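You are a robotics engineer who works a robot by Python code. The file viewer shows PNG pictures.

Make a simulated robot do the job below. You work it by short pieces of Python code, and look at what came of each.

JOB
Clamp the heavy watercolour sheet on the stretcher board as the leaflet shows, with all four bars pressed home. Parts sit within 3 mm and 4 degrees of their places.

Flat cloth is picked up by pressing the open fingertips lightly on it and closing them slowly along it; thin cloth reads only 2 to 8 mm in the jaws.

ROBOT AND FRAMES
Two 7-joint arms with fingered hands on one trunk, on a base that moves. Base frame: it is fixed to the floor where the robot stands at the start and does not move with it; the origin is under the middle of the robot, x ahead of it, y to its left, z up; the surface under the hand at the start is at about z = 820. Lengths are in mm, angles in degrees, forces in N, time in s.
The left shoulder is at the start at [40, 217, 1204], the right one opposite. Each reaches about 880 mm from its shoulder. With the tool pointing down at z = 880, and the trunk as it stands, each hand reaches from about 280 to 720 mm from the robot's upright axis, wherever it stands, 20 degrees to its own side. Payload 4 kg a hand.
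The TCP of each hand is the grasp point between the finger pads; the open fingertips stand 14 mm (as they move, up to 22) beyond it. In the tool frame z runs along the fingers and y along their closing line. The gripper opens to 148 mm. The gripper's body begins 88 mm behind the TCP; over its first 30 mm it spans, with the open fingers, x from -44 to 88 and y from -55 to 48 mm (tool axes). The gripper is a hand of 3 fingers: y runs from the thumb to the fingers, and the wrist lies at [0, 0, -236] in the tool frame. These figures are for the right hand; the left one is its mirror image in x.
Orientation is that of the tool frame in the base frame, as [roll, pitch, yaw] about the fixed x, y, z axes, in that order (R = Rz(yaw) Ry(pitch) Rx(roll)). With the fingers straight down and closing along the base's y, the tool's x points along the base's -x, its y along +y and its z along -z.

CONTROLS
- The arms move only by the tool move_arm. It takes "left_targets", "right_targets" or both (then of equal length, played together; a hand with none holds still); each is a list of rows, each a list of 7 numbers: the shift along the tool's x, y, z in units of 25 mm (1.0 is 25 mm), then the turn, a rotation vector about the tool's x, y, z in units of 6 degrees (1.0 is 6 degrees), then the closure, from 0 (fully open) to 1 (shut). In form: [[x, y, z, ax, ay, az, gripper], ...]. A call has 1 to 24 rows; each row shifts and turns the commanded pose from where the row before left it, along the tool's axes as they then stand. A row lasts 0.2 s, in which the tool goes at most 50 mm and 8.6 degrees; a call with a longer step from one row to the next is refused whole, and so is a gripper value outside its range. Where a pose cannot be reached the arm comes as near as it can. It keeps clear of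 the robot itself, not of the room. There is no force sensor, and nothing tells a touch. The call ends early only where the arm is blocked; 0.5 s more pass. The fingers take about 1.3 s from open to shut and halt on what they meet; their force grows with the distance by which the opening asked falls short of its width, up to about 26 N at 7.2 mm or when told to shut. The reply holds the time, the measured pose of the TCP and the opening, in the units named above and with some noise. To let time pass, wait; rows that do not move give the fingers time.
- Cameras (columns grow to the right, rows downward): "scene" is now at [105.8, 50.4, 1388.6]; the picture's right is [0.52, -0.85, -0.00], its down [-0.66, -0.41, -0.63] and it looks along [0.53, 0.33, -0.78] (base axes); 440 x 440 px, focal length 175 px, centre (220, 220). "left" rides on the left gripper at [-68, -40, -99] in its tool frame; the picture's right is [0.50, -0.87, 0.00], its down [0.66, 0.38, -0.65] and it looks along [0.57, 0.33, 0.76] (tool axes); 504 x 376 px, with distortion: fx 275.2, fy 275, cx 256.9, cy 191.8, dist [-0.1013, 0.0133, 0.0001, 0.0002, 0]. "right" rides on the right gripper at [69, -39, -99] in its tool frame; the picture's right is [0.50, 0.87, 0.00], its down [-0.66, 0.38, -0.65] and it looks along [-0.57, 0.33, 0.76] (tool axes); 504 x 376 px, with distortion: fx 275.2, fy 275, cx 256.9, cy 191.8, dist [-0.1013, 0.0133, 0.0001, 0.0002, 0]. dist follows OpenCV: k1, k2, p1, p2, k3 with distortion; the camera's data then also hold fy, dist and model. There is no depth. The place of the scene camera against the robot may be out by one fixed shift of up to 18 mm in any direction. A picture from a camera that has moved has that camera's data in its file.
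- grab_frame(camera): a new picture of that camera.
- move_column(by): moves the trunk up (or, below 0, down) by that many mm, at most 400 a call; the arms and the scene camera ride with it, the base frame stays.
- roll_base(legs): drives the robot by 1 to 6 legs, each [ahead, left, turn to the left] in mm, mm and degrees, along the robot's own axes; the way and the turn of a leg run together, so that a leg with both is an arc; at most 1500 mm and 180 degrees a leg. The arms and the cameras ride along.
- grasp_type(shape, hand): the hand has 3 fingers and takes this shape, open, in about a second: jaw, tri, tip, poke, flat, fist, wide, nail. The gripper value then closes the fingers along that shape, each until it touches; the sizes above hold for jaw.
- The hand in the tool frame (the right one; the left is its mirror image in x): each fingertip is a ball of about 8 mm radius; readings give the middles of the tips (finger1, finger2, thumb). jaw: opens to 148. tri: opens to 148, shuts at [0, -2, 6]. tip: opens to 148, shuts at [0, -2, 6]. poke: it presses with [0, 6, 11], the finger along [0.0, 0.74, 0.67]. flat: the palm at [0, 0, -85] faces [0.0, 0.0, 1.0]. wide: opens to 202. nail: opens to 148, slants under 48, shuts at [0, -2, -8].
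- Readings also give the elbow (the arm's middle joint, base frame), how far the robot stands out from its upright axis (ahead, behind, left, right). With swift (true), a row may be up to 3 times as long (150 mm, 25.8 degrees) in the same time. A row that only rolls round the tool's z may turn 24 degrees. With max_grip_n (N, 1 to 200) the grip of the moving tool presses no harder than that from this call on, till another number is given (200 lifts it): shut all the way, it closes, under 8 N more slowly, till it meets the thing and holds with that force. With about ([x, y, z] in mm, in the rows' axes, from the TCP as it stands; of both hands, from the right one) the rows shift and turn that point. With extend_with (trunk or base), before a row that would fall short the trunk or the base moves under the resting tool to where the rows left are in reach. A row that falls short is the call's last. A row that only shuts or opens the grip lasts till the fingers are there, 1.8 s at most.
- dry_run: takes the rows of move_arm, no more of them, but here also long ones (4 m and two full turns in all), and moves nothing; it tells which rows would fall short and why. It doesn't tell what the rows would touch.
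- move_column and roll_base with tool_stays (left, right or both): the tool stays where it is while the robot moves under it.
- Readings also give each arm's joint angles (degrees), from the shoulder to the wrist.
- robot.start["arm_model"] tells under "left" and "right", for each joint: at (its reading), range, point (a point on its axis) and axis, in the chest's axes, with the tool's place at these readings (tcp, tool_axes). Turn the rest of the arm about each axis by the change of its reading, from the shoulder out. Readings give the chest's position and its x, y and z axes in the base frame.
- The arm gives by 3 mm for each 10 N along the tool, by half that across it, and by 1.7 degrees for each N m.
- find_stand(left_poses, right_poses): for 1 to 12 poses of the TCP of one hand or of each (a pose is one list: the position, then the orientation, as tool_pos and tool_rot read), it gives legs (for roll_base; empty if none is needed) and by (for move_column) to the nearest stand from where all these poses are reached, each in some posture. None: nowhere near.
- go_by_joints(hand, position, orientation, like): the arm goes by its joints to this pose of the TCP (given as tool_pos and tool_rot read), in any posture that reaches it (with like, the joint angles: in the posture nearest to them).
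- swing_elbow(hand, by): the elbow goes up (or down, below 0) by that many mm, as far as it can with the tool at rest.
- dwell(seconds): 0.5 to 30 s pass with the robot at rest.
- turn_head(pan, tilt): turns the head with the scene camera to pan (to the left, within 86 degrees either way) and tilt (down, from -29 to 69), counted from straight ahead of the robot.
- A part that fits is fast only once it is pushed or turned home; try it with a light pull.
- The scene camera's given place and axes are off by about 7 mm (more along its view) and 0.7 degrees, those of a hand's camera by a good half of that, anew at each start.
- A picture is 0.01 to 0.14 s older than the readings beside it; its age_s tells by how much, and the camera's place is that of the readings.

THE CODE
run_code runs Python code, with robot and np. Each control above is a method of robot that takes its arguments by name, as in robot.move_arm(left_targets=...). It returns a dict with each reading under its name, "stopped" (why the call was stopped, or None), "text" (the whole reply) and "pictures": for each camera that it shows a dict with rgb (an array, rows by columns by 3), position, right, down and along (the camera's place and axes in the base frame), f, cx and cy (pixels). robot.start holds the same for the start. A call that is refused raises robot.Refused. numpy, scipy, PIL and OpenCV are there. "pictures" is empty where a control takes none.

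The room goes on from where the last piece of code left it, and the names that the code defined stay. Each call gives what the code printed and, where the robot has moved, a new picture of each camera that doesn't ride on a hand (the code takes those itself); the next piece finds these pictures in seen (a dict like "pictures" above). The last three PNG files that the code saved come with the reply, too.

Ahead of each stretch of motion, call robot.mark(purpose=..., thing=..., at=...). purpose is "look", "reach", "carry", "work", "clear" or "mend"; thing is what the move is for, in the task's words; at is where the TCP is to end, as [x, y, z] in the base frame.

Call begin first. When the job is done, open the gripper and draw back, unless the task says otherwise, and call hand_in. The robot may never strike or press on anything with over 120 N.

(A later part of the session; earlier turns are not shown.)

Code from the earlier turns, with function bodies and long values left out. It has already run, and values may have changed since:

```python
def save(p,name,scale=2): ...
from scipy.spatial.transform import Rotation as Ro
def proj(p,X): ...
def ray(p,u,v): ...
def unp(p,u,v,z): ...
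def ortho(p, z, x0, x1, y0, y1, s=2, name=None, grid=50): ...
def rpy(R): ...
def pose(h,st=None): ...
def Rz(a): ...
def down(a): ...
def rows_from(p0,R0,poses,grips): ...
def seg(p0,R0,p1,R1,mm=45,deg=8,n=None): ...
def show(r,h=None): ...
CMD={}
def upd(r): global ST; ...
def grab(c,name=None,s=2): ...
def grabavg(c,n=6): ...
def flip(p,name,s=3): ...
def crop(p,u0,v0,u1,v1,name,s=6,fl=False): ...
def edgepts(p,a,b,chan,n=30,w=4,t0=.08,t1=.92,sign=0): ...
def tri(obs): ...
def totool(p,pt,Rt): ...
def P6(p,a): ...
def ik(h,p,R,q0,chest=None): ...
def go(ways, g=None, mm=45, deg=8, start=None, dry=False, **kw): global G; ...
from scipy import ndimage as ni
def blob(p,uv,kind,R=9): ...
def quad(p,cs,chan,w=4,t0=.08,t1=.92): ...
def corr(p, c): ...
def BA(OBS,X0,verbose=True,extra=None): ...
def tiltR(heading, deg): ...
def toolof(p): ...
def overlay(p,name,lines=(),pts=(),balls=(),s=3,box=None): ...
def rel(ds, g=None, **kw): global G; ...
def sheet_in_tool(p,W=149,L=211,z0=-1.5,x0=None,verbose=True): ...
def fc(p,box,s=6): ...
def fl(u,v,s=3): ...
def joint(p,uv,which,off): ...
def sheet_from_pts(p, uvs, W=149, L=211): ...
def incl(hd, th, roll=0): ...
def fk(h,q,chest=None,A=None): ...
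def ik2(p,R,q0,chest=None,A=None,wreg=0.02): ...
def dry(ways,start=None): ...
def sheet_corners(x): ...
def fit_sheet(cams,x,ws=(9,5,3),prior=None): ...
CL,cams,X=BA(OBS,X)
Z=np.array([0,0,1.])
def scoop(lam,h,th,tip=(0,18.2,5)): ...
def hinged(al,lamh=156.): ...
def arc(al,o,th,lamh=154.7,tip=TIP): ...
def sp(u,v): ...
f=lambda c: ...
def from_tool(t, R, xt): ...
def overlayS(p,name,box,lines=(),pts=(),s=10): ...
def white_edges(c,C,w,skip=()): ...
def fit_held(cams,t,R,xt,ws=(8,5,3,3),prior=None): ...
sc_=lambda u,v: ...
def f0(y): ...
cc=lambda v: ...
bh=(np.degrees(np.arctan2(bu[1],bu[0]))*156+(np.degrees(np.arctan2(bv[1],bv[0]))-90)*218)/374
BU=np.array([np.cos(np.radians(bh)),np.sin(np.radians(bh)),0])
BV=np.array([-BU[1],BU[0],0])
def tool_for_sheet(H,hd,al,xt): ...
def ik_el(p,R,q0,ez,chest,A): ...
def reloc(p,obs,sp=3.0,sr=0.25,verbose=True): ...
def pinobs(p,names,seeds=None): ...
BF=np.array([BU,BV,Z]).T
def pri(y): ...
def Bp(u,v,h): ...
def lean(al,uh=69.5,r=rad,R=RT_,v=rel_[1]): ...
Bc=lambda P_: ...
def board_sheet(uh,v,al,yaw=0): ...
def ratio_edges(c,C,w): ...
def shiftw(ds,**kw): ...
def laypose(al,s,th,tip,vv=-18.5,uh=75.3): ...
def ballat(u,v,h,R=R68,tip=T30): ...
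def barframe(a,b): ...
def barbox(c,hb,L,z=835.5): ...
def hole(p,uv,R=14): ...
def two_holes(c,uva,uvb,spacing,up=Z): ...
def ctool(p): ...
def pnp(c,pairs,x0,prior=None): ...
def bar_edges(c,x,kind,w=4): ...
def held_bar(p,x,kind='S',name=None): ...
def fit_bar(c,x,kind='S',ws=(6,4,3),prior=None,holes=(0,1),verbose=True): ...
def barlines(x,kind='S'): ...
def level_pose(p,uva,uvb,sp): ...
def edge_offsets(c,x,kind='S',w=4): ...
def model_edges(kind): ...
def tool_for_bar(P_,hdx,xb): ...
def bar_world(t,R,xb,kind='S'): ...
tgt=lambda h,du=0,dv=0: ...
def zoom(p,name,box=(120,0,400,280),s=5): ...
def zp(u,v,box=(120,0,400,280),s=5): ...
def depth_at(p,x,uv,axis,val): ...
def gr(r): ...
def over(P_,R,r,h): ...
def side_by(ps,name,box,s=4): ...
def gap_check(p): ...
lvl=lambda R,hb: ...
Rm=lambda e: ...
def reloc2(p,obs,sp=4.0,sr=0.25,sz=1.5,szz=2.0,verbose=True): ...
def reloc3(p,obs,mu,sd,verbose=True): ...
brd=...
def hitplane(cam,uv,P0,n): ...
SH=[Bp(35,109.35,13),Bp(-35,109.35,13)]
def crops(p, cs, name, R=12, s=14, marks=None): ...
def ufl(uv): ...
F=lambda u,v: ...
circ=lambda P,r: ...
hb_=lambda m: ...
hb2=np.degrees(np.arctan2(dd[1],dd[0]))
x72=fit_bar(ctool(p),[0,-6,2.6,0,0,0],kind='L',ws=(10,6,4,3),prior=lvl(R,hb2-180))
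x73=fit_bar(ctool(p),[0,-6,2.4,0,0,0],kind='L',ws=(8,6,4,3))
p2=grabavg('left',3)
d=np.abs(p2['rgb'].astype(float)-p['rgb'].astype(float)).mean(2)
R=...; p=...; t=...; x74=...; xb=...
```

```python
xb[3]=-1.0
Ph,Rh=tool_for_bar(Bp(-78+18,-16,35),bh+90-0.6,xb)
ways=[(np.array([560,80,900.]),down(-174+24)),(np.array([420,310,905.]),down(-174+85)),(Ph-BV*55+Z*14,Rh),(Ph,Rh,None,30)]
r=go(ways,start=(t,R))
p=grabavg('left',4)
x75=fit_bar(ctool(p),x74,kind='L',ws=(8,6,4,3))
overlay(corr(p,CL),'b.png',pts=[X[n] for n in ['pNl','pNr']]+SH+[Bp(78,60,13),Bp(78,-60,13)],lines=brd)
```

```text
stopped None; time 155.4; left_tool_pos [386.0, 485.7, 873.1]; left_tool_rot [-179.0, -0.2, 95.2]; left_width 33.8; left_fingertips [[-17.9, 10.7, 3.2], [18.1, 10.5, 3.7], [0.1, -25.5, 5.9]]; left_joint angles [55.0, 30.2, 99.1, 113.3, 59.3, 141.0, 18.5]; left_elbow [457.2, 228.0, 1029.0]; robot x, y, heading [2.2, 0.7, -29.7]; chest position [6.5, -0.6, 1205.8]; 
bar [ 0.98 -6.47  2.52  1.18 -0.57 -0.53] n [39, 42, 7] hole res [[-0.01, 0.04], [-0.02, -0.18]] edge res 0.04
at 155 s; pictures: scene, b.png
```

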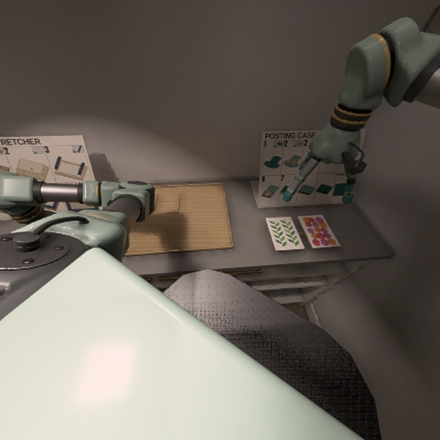

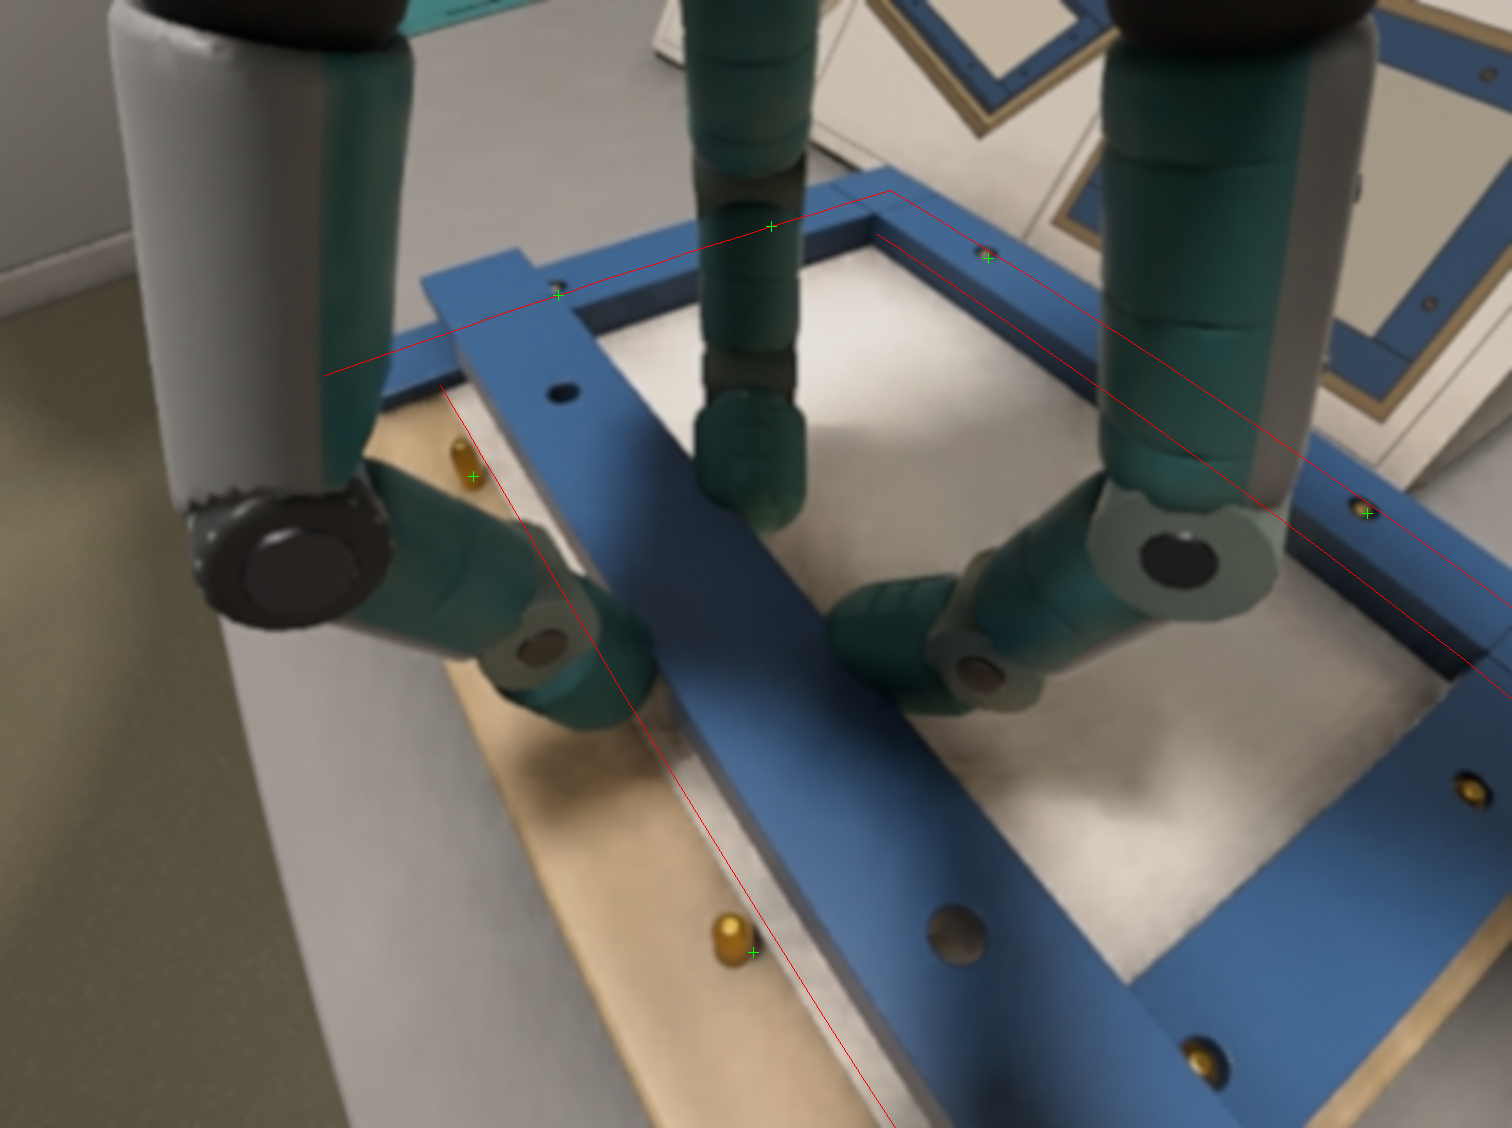

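```python
b1=ufl(blob(p,F(735,940),'pin',11)); b2=ufl(blob(p,F(466,464),'pin',11)); print(b1,b2)
cs=[tuple(b1),tuple(b2),(986,253),(1363,508),(1472,790),(1203,1063),(556,288),(875,216)]
crops(p,cs,'c.png')
```

```text
[733.84874958 939.55162614] [466.99993299 468.25225036]
at 155 s; pictures: c.png
```

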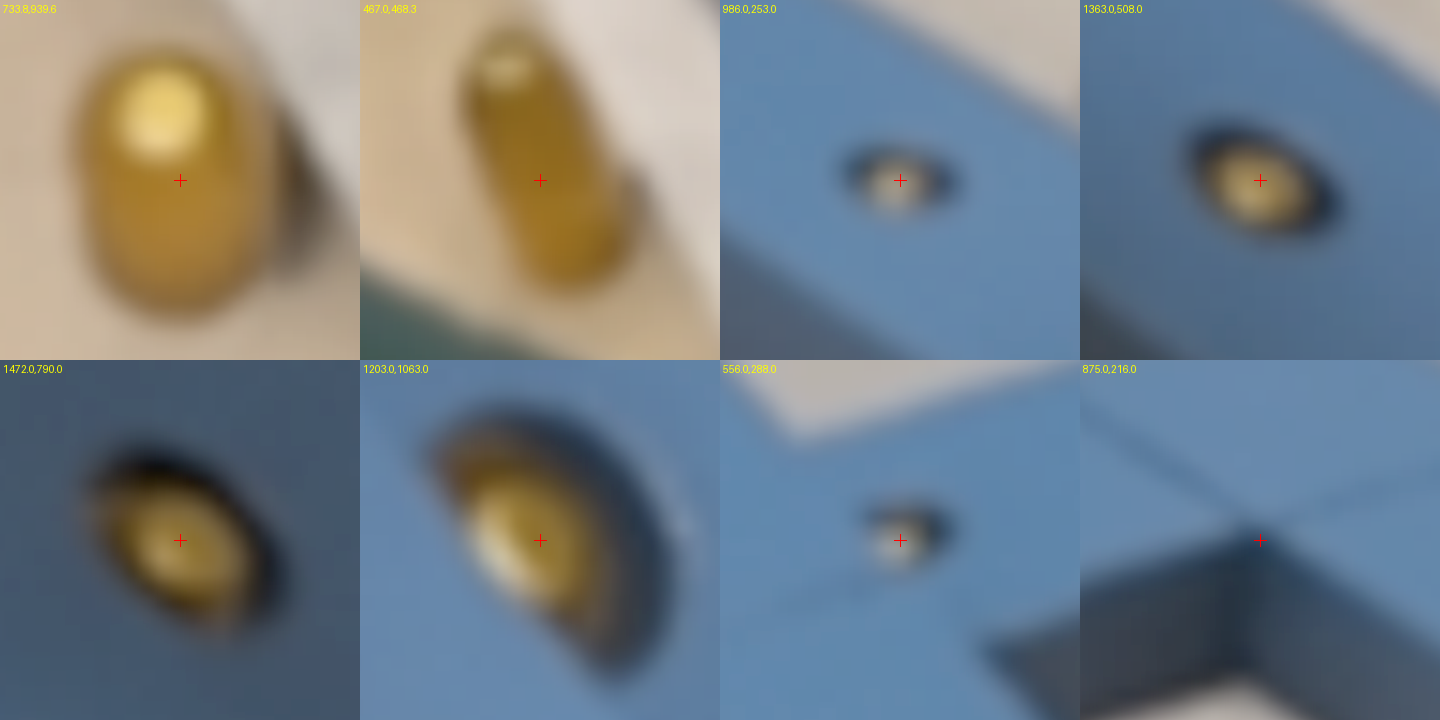

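```python
oN=[(Bp(-78,-60,5.9),F(732.2,940.6)),(Bp(-78,60,5.9),F(468,464.9))]
oH=[(Bp(78,60,13),F(986,253)),(Bp(78,-60,13),F(1363.3,508)),(Bp(35,-109.3,13),F(1472.5,790.3)),(Bp(-35,-109.3,13),F(1204.6,1065)),(Bp(-35,109.3,13),F(557,286)),(Bp(64.7,96.2,13),F(874,213.5))]
c,t,R=reloc3(p,oN+oN+oH,[2,0,-1,0,0,.56],[3,3,2,.3,.3,.5]); hw=bar_world(t,R,x75,'L')
for uv,h in [((732.2,940.6),5.9),((468,464.9),5.9),((730.2,926),12),((460.4,444.7),12)]: print(Bc(hitplane(c,fl(*uv),Bp(0,0,h),Z)))
c2,t2,R2=c,t,R; p_h2=p
```

```text
reloc3 [ 1.58 -2.26 -1.74  0.04 -0.03  0.63] sd [0.1  0.11 0.18 0.09 0.1  0.05] res [-0.21  0.6   0.04 -0.23 -0.21  0.6   0.04 -0.23  0.04  0.09  0.12 -0.3
 -0.83 -0.85  0.23 -0.04  0.8  -0.07  0.25  0.22]
holes (u,v,top h) [array([-58.2, -80.2,  32.1]), array([-57.7,  39.8,  31.5])] roll -2.1
[-78.2 -60.2   5.9]
[-77.9  60.2   5.9]
[-78.1 -59.8  12. ]
[-78.   60.4  12. ]
at 155 s; pictures: none, as the robot has not moved
```

```python
xb=x75.copy(); xb[3]=0.2
Pt,Rt=tool_for_bar(Bp(-78,0,27.5),bh+90,xb)
print((Pt-t2).round(1),Ro.from_matrix(R2.T@Rt).as_rotvec(degrees=True).round(2))
r=go([(Pt+Z*2+BU*3-BV*3,Rt,None,25),(Pt,Rt)],start=(t2,R2))
p=grabavg('left',4)
x76=fit_bar(ctool(p),x75,kind='L',ws=(8,6,4,3))
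HP=[o[0] for o in oH]
overlay(corr(p,CL),'b.png',pts=HP+[X['pNr'],X['pNl']],lines=brd)
```

```text
[-22.2  17.7  -4.2] [-1.11  0.3  -0.26]
stopped None; time 156.3; left_tool_pos [364.1, 504.9, 870.2]; left_tool_rot [180.0, -0.1, 95.5]; left_width 33.8; left_fingertips [[-17.9, 10.7, 3.2], [18.1, 10.5, 3.7], [0.1, -25.5, 5.9]]; left_joint angles [53.5, 33.8, 102.9, 113.0, 61.2, 140.2, 15.4]; left_elbow [453.1, 253.6, 1027.3]; robot x, y, heading [2.2, 0.7, -29.7]; chest position [6.5, -0.7, 1205.8]; 
bar [ 1.06 -6.48  2.61  0.53 -0.55 -0.52] n [43, 32, 7] hole res [[-0.02, 0.04], [0.05, -0.21]] edge res 0.04
at 156 s; pictures: scene, b.png
```

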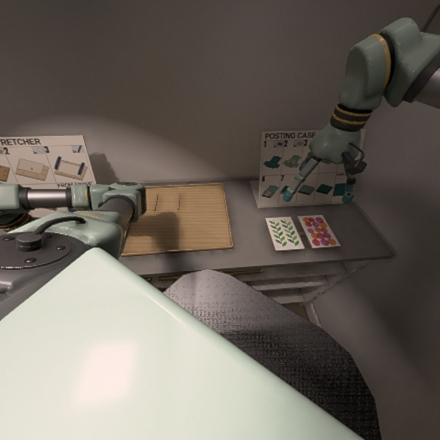

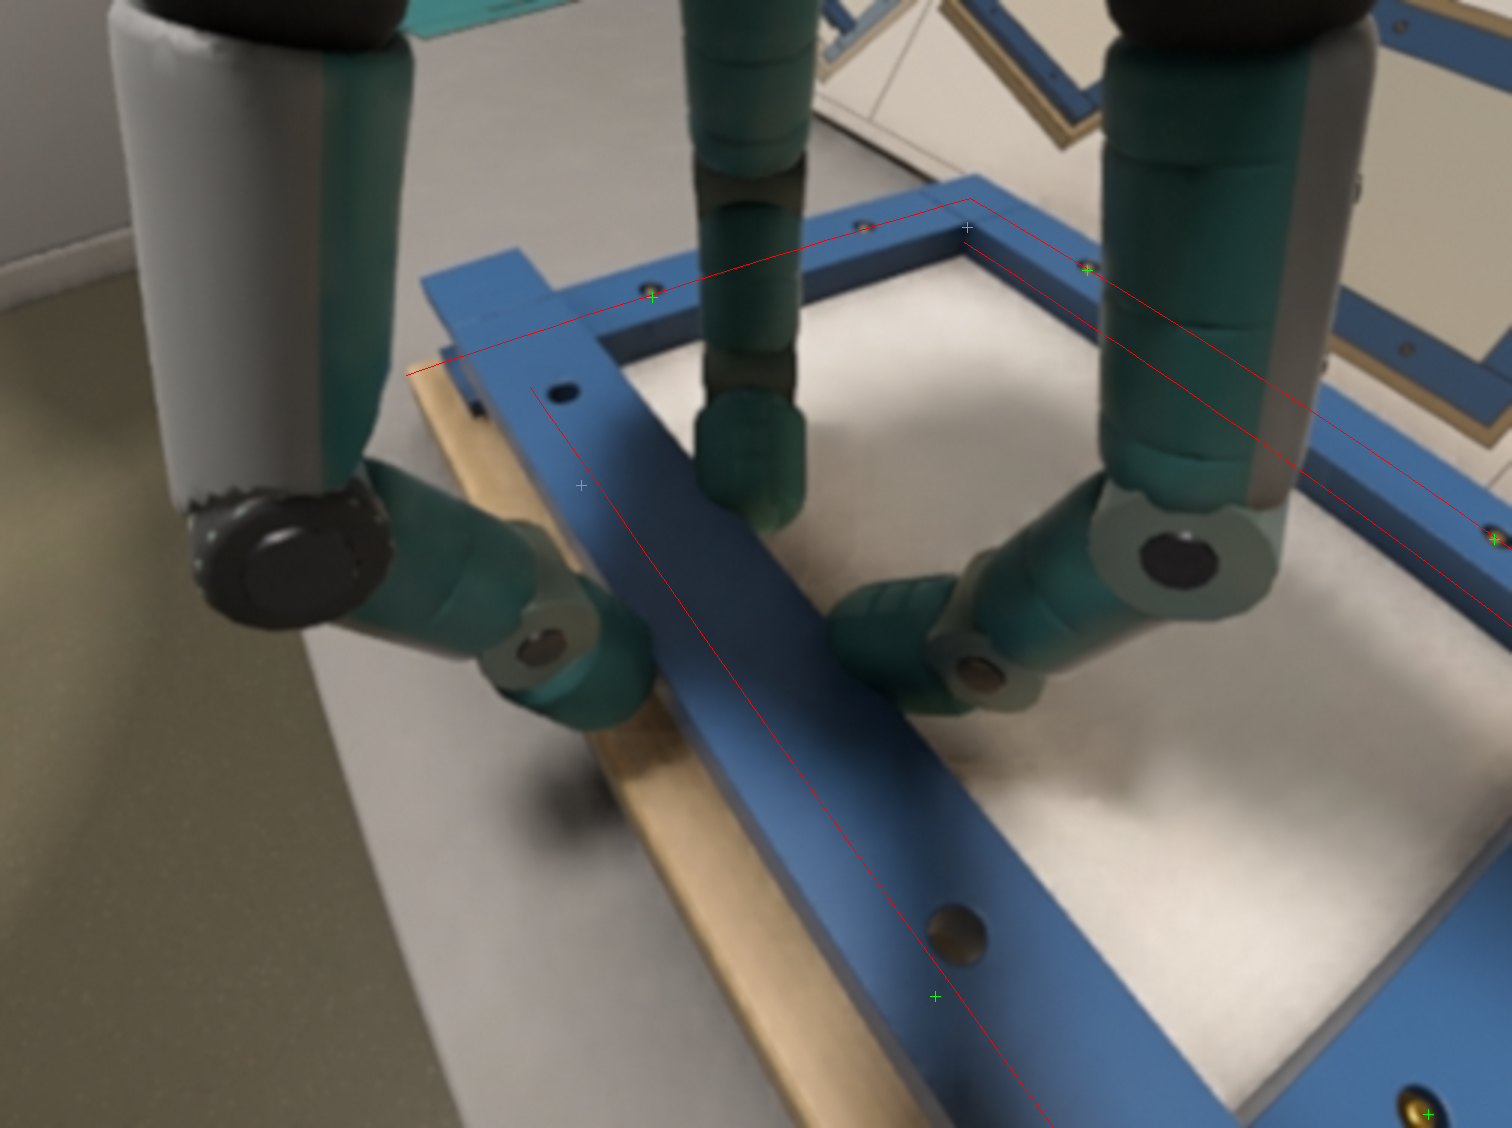

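```python
cs=[(651,290),(864,227),(1087,266),(1495,536),(1421,1110),(967,224),(439,351),(957,935)]
crops(p,cs,'c.png')
```

```text
at 156 s; pictures: c.png
```

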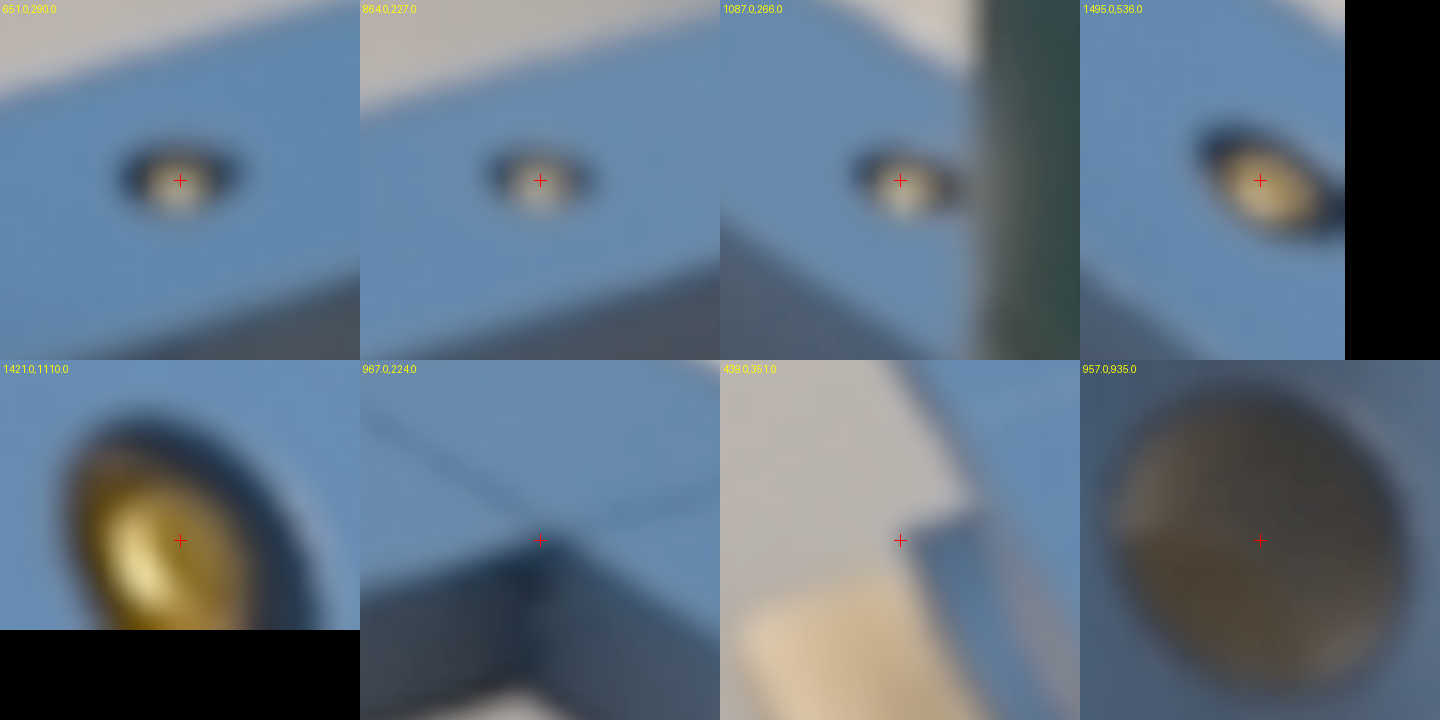

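```python
uvs=[F(1088,266.3),F(1497,536.4),None,F(1423.5,1113),F(651,289.7),F(968.5,221)]
o1=[(oH[i][0],uv) for i,uv in enumerate(uvs) if uv is not None]+[(Bp(35,109.3,13),F(864,226.7)),(Bp(-90.8,122.3,7),F(439,349.5))]
o2=[(hitplane(c2,oH[i][1],Bp(0,0,13),Z),uv) for i,uv in enumerate(uvs) if uv is not None]
print([Bc(o[0]) for o in o2])
for o in (o1,o2):
    c,t,R=reloc3(p,o,[1.6,-2,-1.5,0,0,.63],[2,2,1,.15,.15,.2]); hw=bar_world(t,R,x76,'L')
```

```text
[array([77.9, 59.9, 13. ]), array([ 78.3, -59.9,  13. ]), array([ -34.9, -109.3,   13. ]), array([-34.4, 109. ,  13. ]), array([64.6, 95.7, 13. ])]
reloc3 [ 0.86 -1.34 -1.6   0.05  0.02  0.48] sd [0.18 0.22 0.23 0.11 0.08 0.08] res [-0.2   0.17  0.05  0.03  0.05 -0.03 -0.11 -0.1  -0.03 -0.32  0.1   0.13
  0.09  0.11]
holes (u,v,top h) [array([-77.5, -59.3,  29.1]), array([-77.5,  60.7,  28.1])] roll -0.6
reloc3 [ 1.17 -1.32 -1.83  0.02 -0.02  0.45] sd [0.22 0.24 0.3  0.12 0.11 0.09] res [ 0.04  0.23  0.21  0.38  0.06 -0.28 -0.48  0.16 -0.   -0.38]
holes (u,v,top h) [array([-77.3, -59.3,  28.9]), array([-77.2,  60.7,  27.9])] roll -0.6
at 156 s; pictures: none, as the robot has not moved
```

```python
Rc=CMD['left'][1]; d=Rc.T@(BF@np.array([-0.8,-0.6,-3.3]))
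r=rel([(*d,-0.3,0.45,0)])
p=grabavg('left',4)
x77=fit_bar(ctool(p),x76,kind='L',ws=(6,4,3))
def holeblob(p,uv,R=7):
    u,v=uv
    for it in range(3):
        iu,iv=int(round(u)),int(round(v))
        if iu<R or iv<R or iu>503-R or iv>375-R: return None
        a=p['rgb'][iv-R:iv+R+1,iu-R:iu+R+1].astype(float); ch=a[...,2]-a[...,0]
        bg=np.percentile(ch,65); w=np.clip((bg-ch)/(0.75*bg),0,1)
        lab,n=ni.label(w>0.45)
        if n==0: return None
        cm=np.array(ni.center_of_mass(w>0.45,lab,range(1,n+1))); k=np.argmin(np.linalg.norm(cm-R,axis=1))+1
        m=ni.binary_dilation(ni.binary_fill_holes(lab==k)); cy,cx=ni.center_of_mass(np.clip(w-0.15,0,None)*m); u,v=iu-R+cx,iv-R+cy
    return np.array([u,v])
def camwith(p,y):
    c0=corr(p,CL); t,R=toolof(p); y=np.array(y,float); dR=Ro.from_rotvec(y[3:6],degrees=True).as_matrix(); c=dict(c0)
    c['position']=t+y[:3]+dR@(np.array(c0['position'])-t); A=dR@np.array([c0['right'],c0['down'],c0['along']]).T
    c['right'],c['down'],c['along']=A[:,0],A[:,1],A[:,2]; return c
mu=[1,-1.3,-1.7,0.03,0,.47]; cg=camwith(p,mu)
pts=[Bp(-35,109.3,13),Bp(35,109.3,13),Bp(78,60,13),Bp(78,-60,13),Bp(-35,-109.3,13),Bp(64.7,96.2,13),Bp(-90.8,122.3,7)]
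cs=[]
for i,q in enumerate(pts):
    s=proj(cg,q); b=holeblob(p,s) if i<2 else None
    cs.append(tuple(ufl(b if b is not None else s)))
hc=ufl(proj(ctool(p),x77[:3]+Ro.from_rotvec(x77[3:6],degrees=True).apply([-60,0,0])))
crops(p,cs+[tuple(hc)],'c.png')
```

```text
stopped None; time 157.2; left_tool_pos [362.9, 504.2, 866.1]; left_tool_rot [179.4, -0.5, 95.4]; left_width 33.8; left_fingertips [[-17.9, 10.7, 3.2], [18.1, 10.5, 3.7], [0.1, -25.5, 5.9]]; left_joint angles [52.6, 33.2, 103.5, 113.6, 62.5, 140.3, 15.4]; left_elbow [450.0, 251.5, 1026.5]; robot x, y, heading [2.2, 0.6, -29.7]; chest position [6.4, -0.5, 1205.8]; 
cmd [364.9 498.7 865.2] [179.5  -1.   96.1]
bar [ 1.03 -6.47  2.71  0.26 -0.47 -0.52] n [42, 36, 7] hole res [[-0.2, 0.19], [0.04, -0.26]] edge res 0.04
at 157 s; pictures: scene, c.png
```

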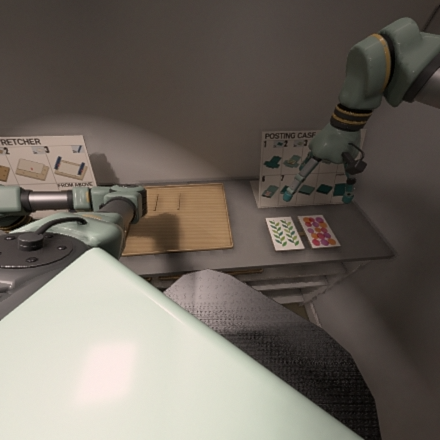

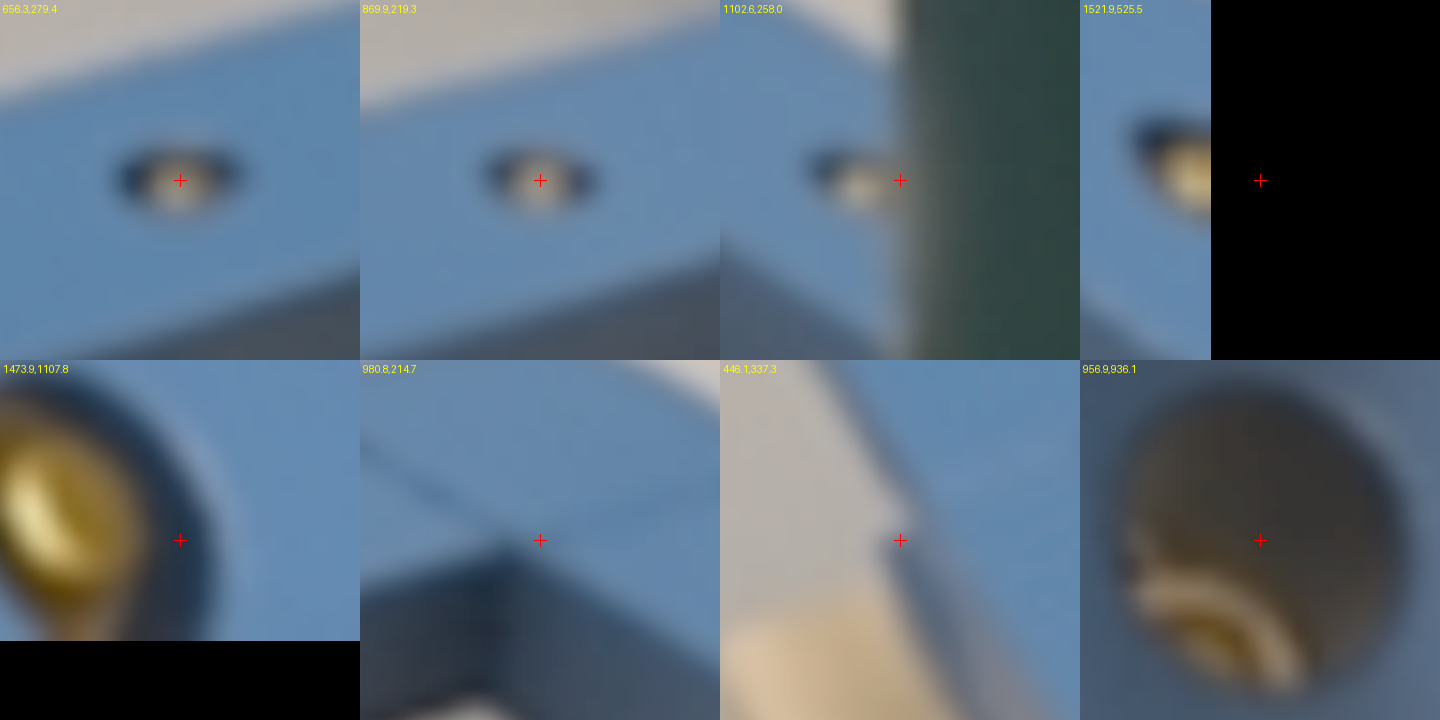

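```python
o=list(zip([pts[0],pts[1],pts[2],pts[4],pts[5],pts[6]],[F(656.3,279.4),F(869.9,219.3),F(1095,258.3),F(1454.9,1101.8),F(974.4,215),F(441.5,336.5)]))
c,t,R=reloc3(p,o,mu,[2,2,1,.15,.15,.2]); hw=bar_world(t,R,x77,'L')
e=np.array([hw[0][:2]-[-78,-60],hw[1][:2]-[-78,60]]); print(e)
if np.abs(e).max()<0.7:
    r=shiftw([(0,0,-2),(0,0,-2.5)])
    p=grabavg('left',4)
    x78=fit_bar(ctool(p),x77,kind='L',ws=(6,4,3))
    flip(p,'a.png')
```

```text
reloc3 [ 2.12 -2.92 -1.1   0.03 -0.05  0.51] sd [0.21 0.23 0.23 0.13 0.1  0.1 ] res [-0.03  0.09  0.16  0.18 -0.12 -0.03 -0.02  0.01 -0.02 -0.09  0.01 -0.14]
holes (u,v,top h) [array([-79.2, -59.2,  24.1]), array([-79.2,  60.8,  24.3])] roll 0.3
[[-1.2  0.8]
 [-1.2  0.8]]
at 157 s; pictures: none, as the robot has not moved
```

```python
r=shiftw([BF@np.array([1.0,-0.7,-0.5]),(0,0,-2),(0,0,-2)])
p=grabavg('left',4)
x78=fit_bar(ctool(p),x77,kind='L',ws=(6,4,3))
flip(p,'a.png')
```

```text
stopped None; time 158.2; left_tool_pos [364.4, 503.2, 862.3]; left_tool_rot [179.5, -0.5, 95.5]; left_width 33.7; left_fingertips [[-17.9, 10.7, 3.2], [18.1, 10.5, 3.7], [0.1, -25.5, 5.9]]; left_joint angles [51.9, 32.8, 103.7, 113.1, 63.1, 140.5, 16.1]; left_elbow [449.1, 248.7, 1022.5]; robot x, y, heading [2.1, 0.6, -29.7]; chest position [6.1, -0.6, 1205.8]; 
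cmd [366.  498.1 860.7] [179.5  -1.   96.1]
bar [ 0.96 -6.61  2.73  0.45 -0.54 -0.32] n [42, 47, 7] hole res [[-0.16, 0.16], [0.05, -0.3]] edge res 0.07
at 158 s; pictures: scene, a.png
```

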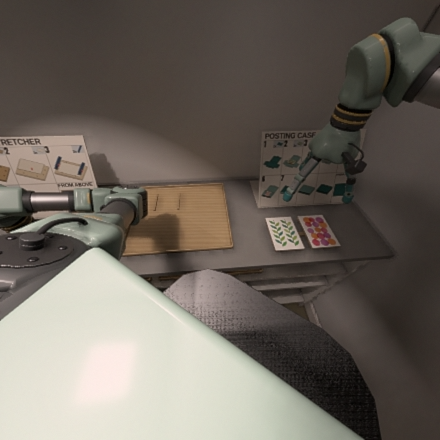

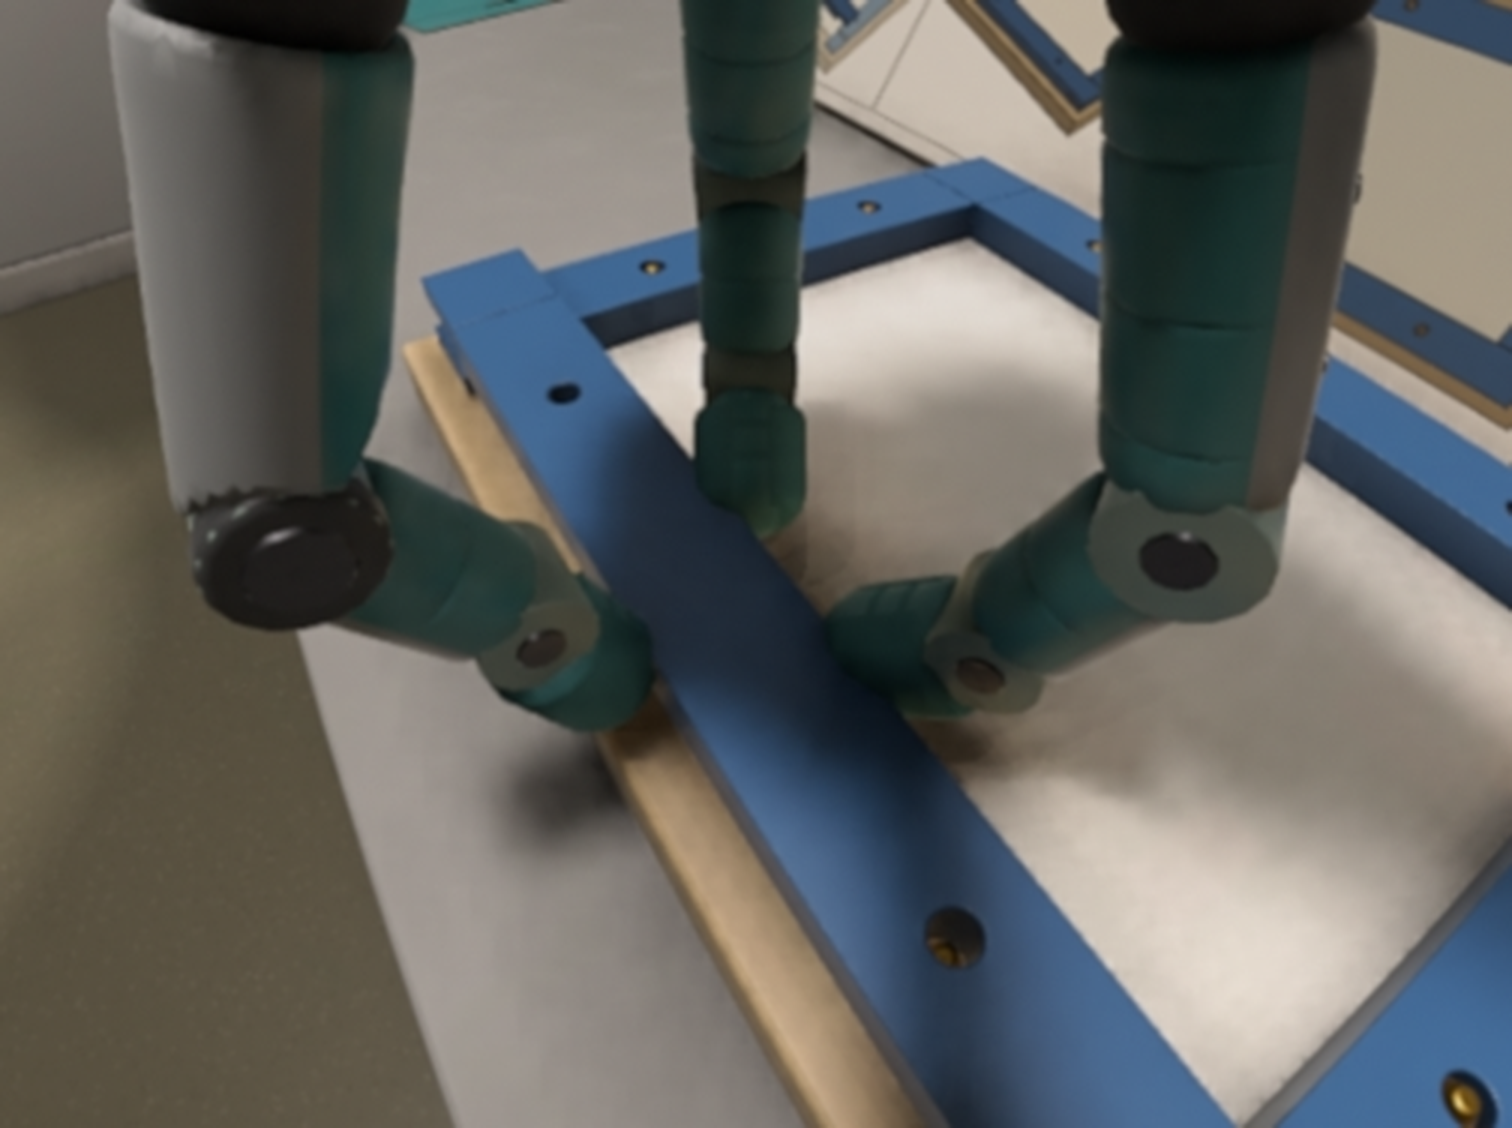

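```python
r=shiftw([(0,0,-3),(0,0,-3),(0,0,-2)])
p=grabavg('left',4)
x79=fit_bar(ctool(p),x78,kind='L',ws=(6,4,3))
flip(p,'a.png')
cg=camwith(p,[2,-2.5,-1.3,0.03,0,.5])
o=[(q,holeblob(p,proj(cg,q))) for q in pts[:2]]
c,t,R=reloc3(p,o,[2,-2.5,-1.3,0.03,0,.5],[2,2,.7,.1,.1,.1]); hw=bar_world(t,R,x79,'L')
```

```text
stopped None; time 159.1; left_tool_pos [363.2, 502.4, 857.2]; left_tool_rot [179.5, -0.6, 95.5]; left_width 33.6; left_fingertips [[-17.9, 10.7, 3.2], [18.1, 10.5, 3.7], [0.1, -25.5, 5.9]]; left_joint angles [50.6, 32.2, 104.2, 112.8, 64.3, 140.7, 16.9]; left_elbow [446.6, 245.9, 1013.0]; robot x, y, heading [2.2, 0.7, -29.7]; chest position [4.9, -0.5, 1206.1]; 
cmd [366.  498.1 852.7] [179.5  -1.   96.1]
bar [ 1.13 -6.34  2.91  1.05 -0.54 -0.42] n [41, 41, 7] hole res [[-0.22, 0.17], [-0.11, 0.0]] edge res 0.11
reloc3 [ 2.48 -2.25 -1.17  0.04 -0.02  0.51] sd [0.46 0.87 0.47 0.1  0.1  0.1 ] res [-0.05 -0.16  0.04  0.22]
holes (u,v,top h) [array([-78. , -59. ,  13.9]), array([-77.7,  61. ,  13.9])] roll -0.7
at 159 s; pictures: scene, a.png
```

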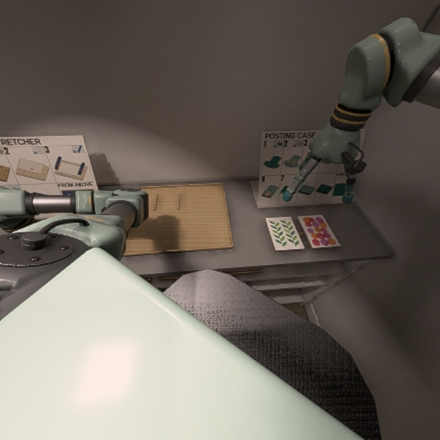

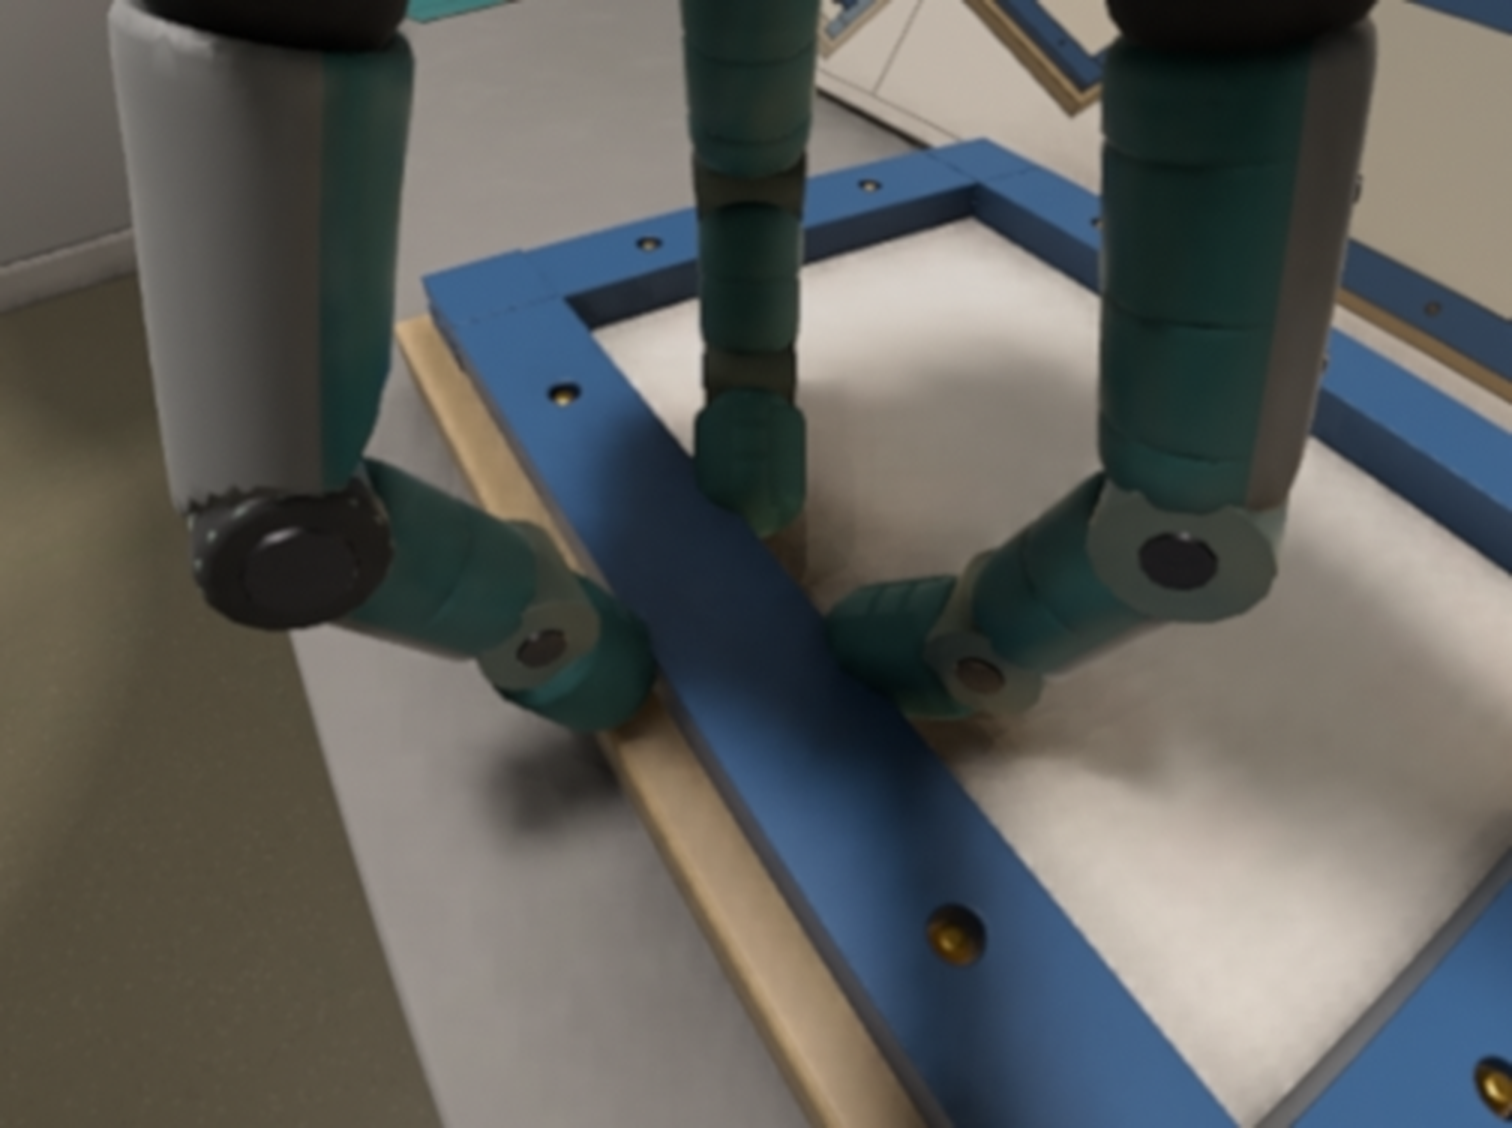

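```python
Ptop=Bp(-78,0,13); Rp=down(bh+90-180)
robot.mark(purpose='work',thing='second long bar',at=[float(v) for v in over(Ptop,Rp,58,0)[0]])
t0=t-Z*2.2
r=rel([(0,0,0,gr(34))],max_grip_n=200)
ways=[(t0+Z*21,R,gr(44),12),(*over(Ptop,Rp,58,9),gr(58),18),(*over(Ptop,Rp,58,5),gr(58))]
r=go(ways,start=(t0,R))
p=grabavg('left',4)
cg=camwith(p,[2,-2.5,-1.3,0.03,0,.5])
o=[(q,holeblob(p,proj(cg,q))) for q in pts[:2]]; o=[x for x in o if x[1] is not None]
c,t,R=reloc3(p,o,[2,-2.5,-1.3,0.03,0,.5],[2,2,.7,.1,.1,.1])
tips=[t+R@np.array(q) for q in r['left_fingertips']]; print([Bc(q) for q in tips])
overlay(c,'b.png',pts=[Bp(-78,-60,13),Bp(-78,60,13)]+pts[:5])
```

```text
stopped None; time 160.8; left_tool_pos [362.8, 502.9, 856.8]; left_tool_rot [179.3, -0.5, 95.5]; left_width 52.3; left_fingertips [[-30.1, 16.7, 6.4], [30.8, 18.2, 6.6], [0.7, -34.0, 6.4]]; left_joint angles [50.6, 32.3, 104.5, 112.7, 64.5, 140.7, 16.8]; left_elbow [442.1, 248.3, 1012.8]; robot x, y, heading [2.2, 0.7, -29.7]; chest position [4.6, -0.8, 1206.1]; 
cmd [366.  498.1 852.7] [179.5  -1.   96.1]
stopped None; time 162.4; left_tool_pos [328.5, 499.1, 872.9]; left_tool_rot [179.9, 0.0, 96.0]; left_width 97.6; left_fingertips [[-49.7, 29.1, 6.7], [49.6, 29.1, 6.4], [0.4, -57.9, 5.8]]; left_joint angles [54.5, 35.8, 106.6, 118.1, 61.0, 137.7, 9.2]; left_elbow [452.5, 262.8, 1035.6]; robot x, y, heading [2.2, 0.6, -29.7]; chest position [5.4, -0.4, 1206.1]; 
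reloc3 [ 5.3   0.98 -0.91  0.04  0.06  0.47] sd [0.82 1.43 0.64 0.1  0.1  0.1 ] res [-0.03  3.51  0.01 -1.57]
[array([-74.5, -46.6,  25.8]), array([-74.5,  52.7,  26.3]), array([-161.5,    3.5,   26.7])]
at 162 s; pictures: scene, b.png
```

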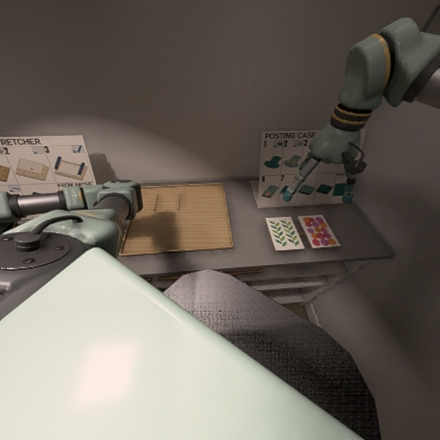

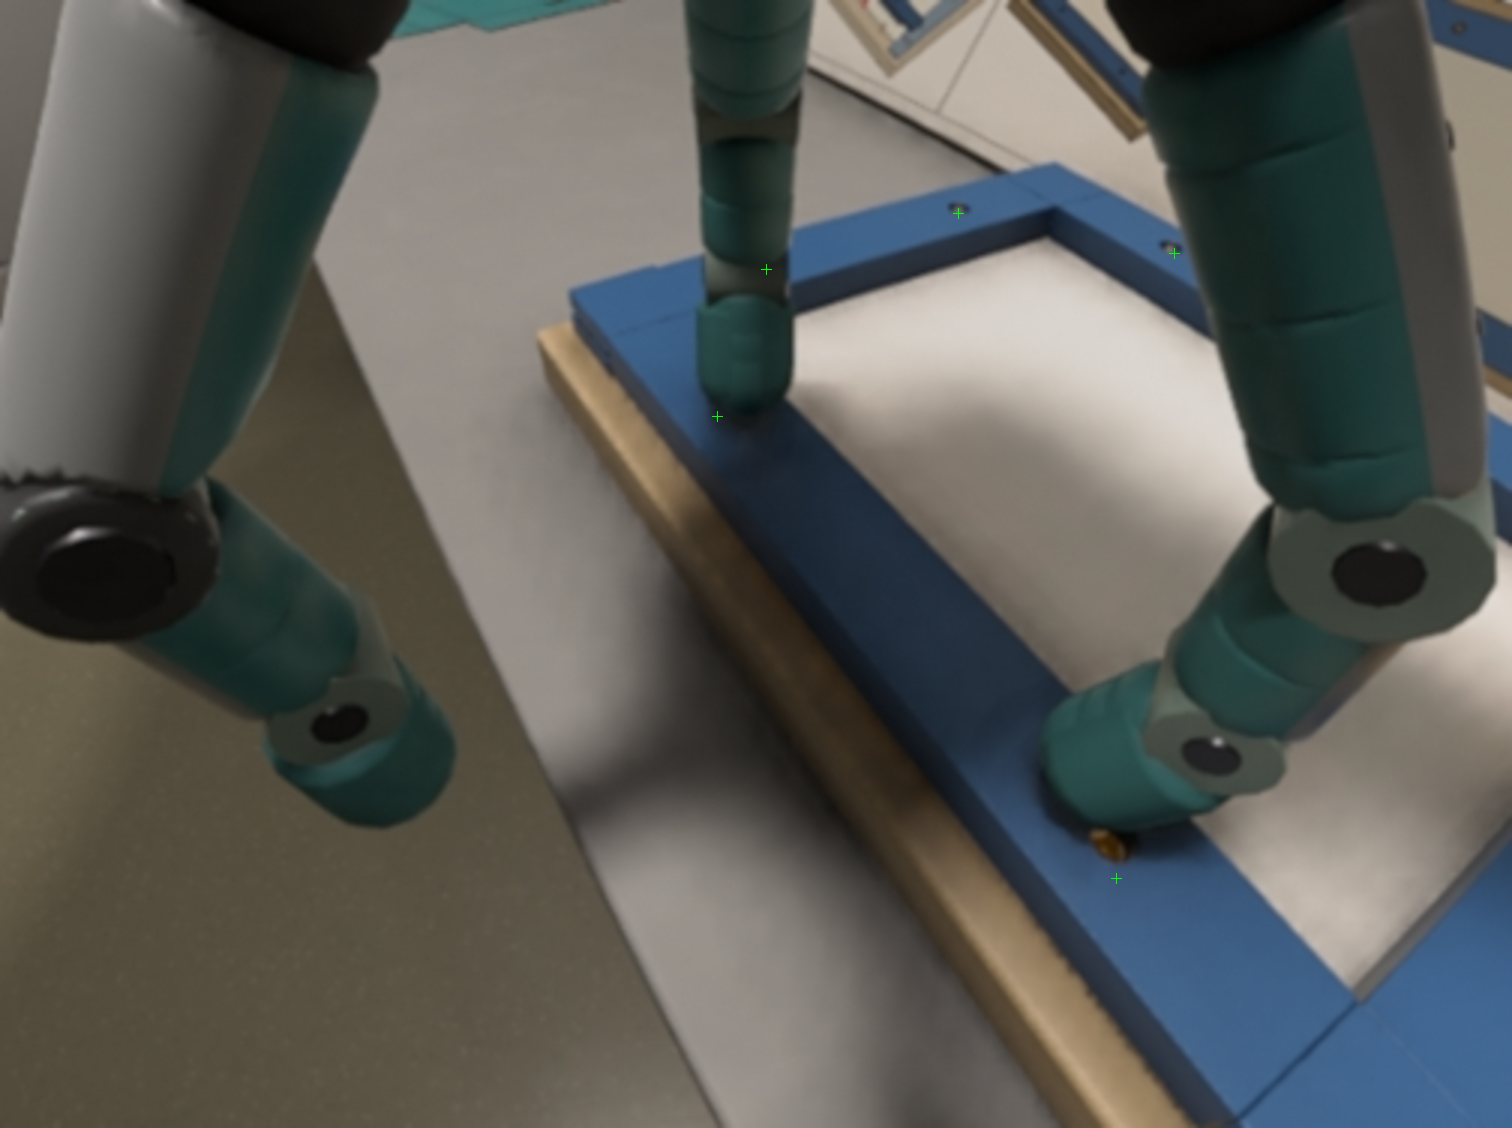

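```python
o=[(Bp(-78,-60,14),F(1113,843)),(Bp(35,109.3,13),F(959,208)),(Bp(78,60,13),F(1171,246)),(Bp(64.7,96.2,13),F(1055,207)),(Bp(-65,-96.1,14),F(1358,1001))]
c,t,R=reloc3(p,o,[2,-2.5,-1.3,0.03,0,.5],[2,2,.7,.1,.1,.1])
tips=np.array([Bc(t+R@np.array(q)) for q in r['left_fingertips']]); print(tips)
m=tips[:2].mean(0); du,dv,dz=-78-m[0],-m[1],m[2]-8-13; print(du,dv,dz)
assert abs(du)<5 and abs(dv)<5 and 2<dz<8
ppre=p
r=shiftw([BF@np.array([du,dv,-dz]),(0,0,-5),(0,0,-5),(0,0,-4),(0,0,0)])
p=grabavg('left',4)
flip(p,'a.png')
```

```text
reloc3 [ 2.11 -3.8  -0.05  0.01  0.01  0.52] sd [0.22 0.14 0.34 0.08 0.09 0.06] res [-0.03  0.47  0.11 -0.    0.15 -0.38 -0.04  0.39 -0.1  -0.36]
[[ -78.1  -50.9   26.7]
 [ -78.2   48.4   27.2]
 [-165.2   -0.9   27.5]]
0.15000000000000568 1.25 5.949999999999999
stopped None; time 164.0; left_tool_pos [327.4, 500.0, 865.8]; left_tool_rot [178.2, -0.3, 96.1]; left_width 98.7; left_fingertips [[-51.2, 29.6, 5.3], [50.9, 29.4, 5.3], [0.4, -57.9, 5.8]]; left_joint angles [53.0, 35.9, 108.5, 117.5, 63.5, 138.3, 9.3]; left_elbow [448.5, 265.9, 1029.6]; robot x, y, heading [2.1, 0.6, -29.7]; chest position [2.2, -3.7, 1205.5]; 
cmd [330.3 497.7 850.6] [180.    0.   96.6]
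at 164 s; pictures: scene, a.png
```

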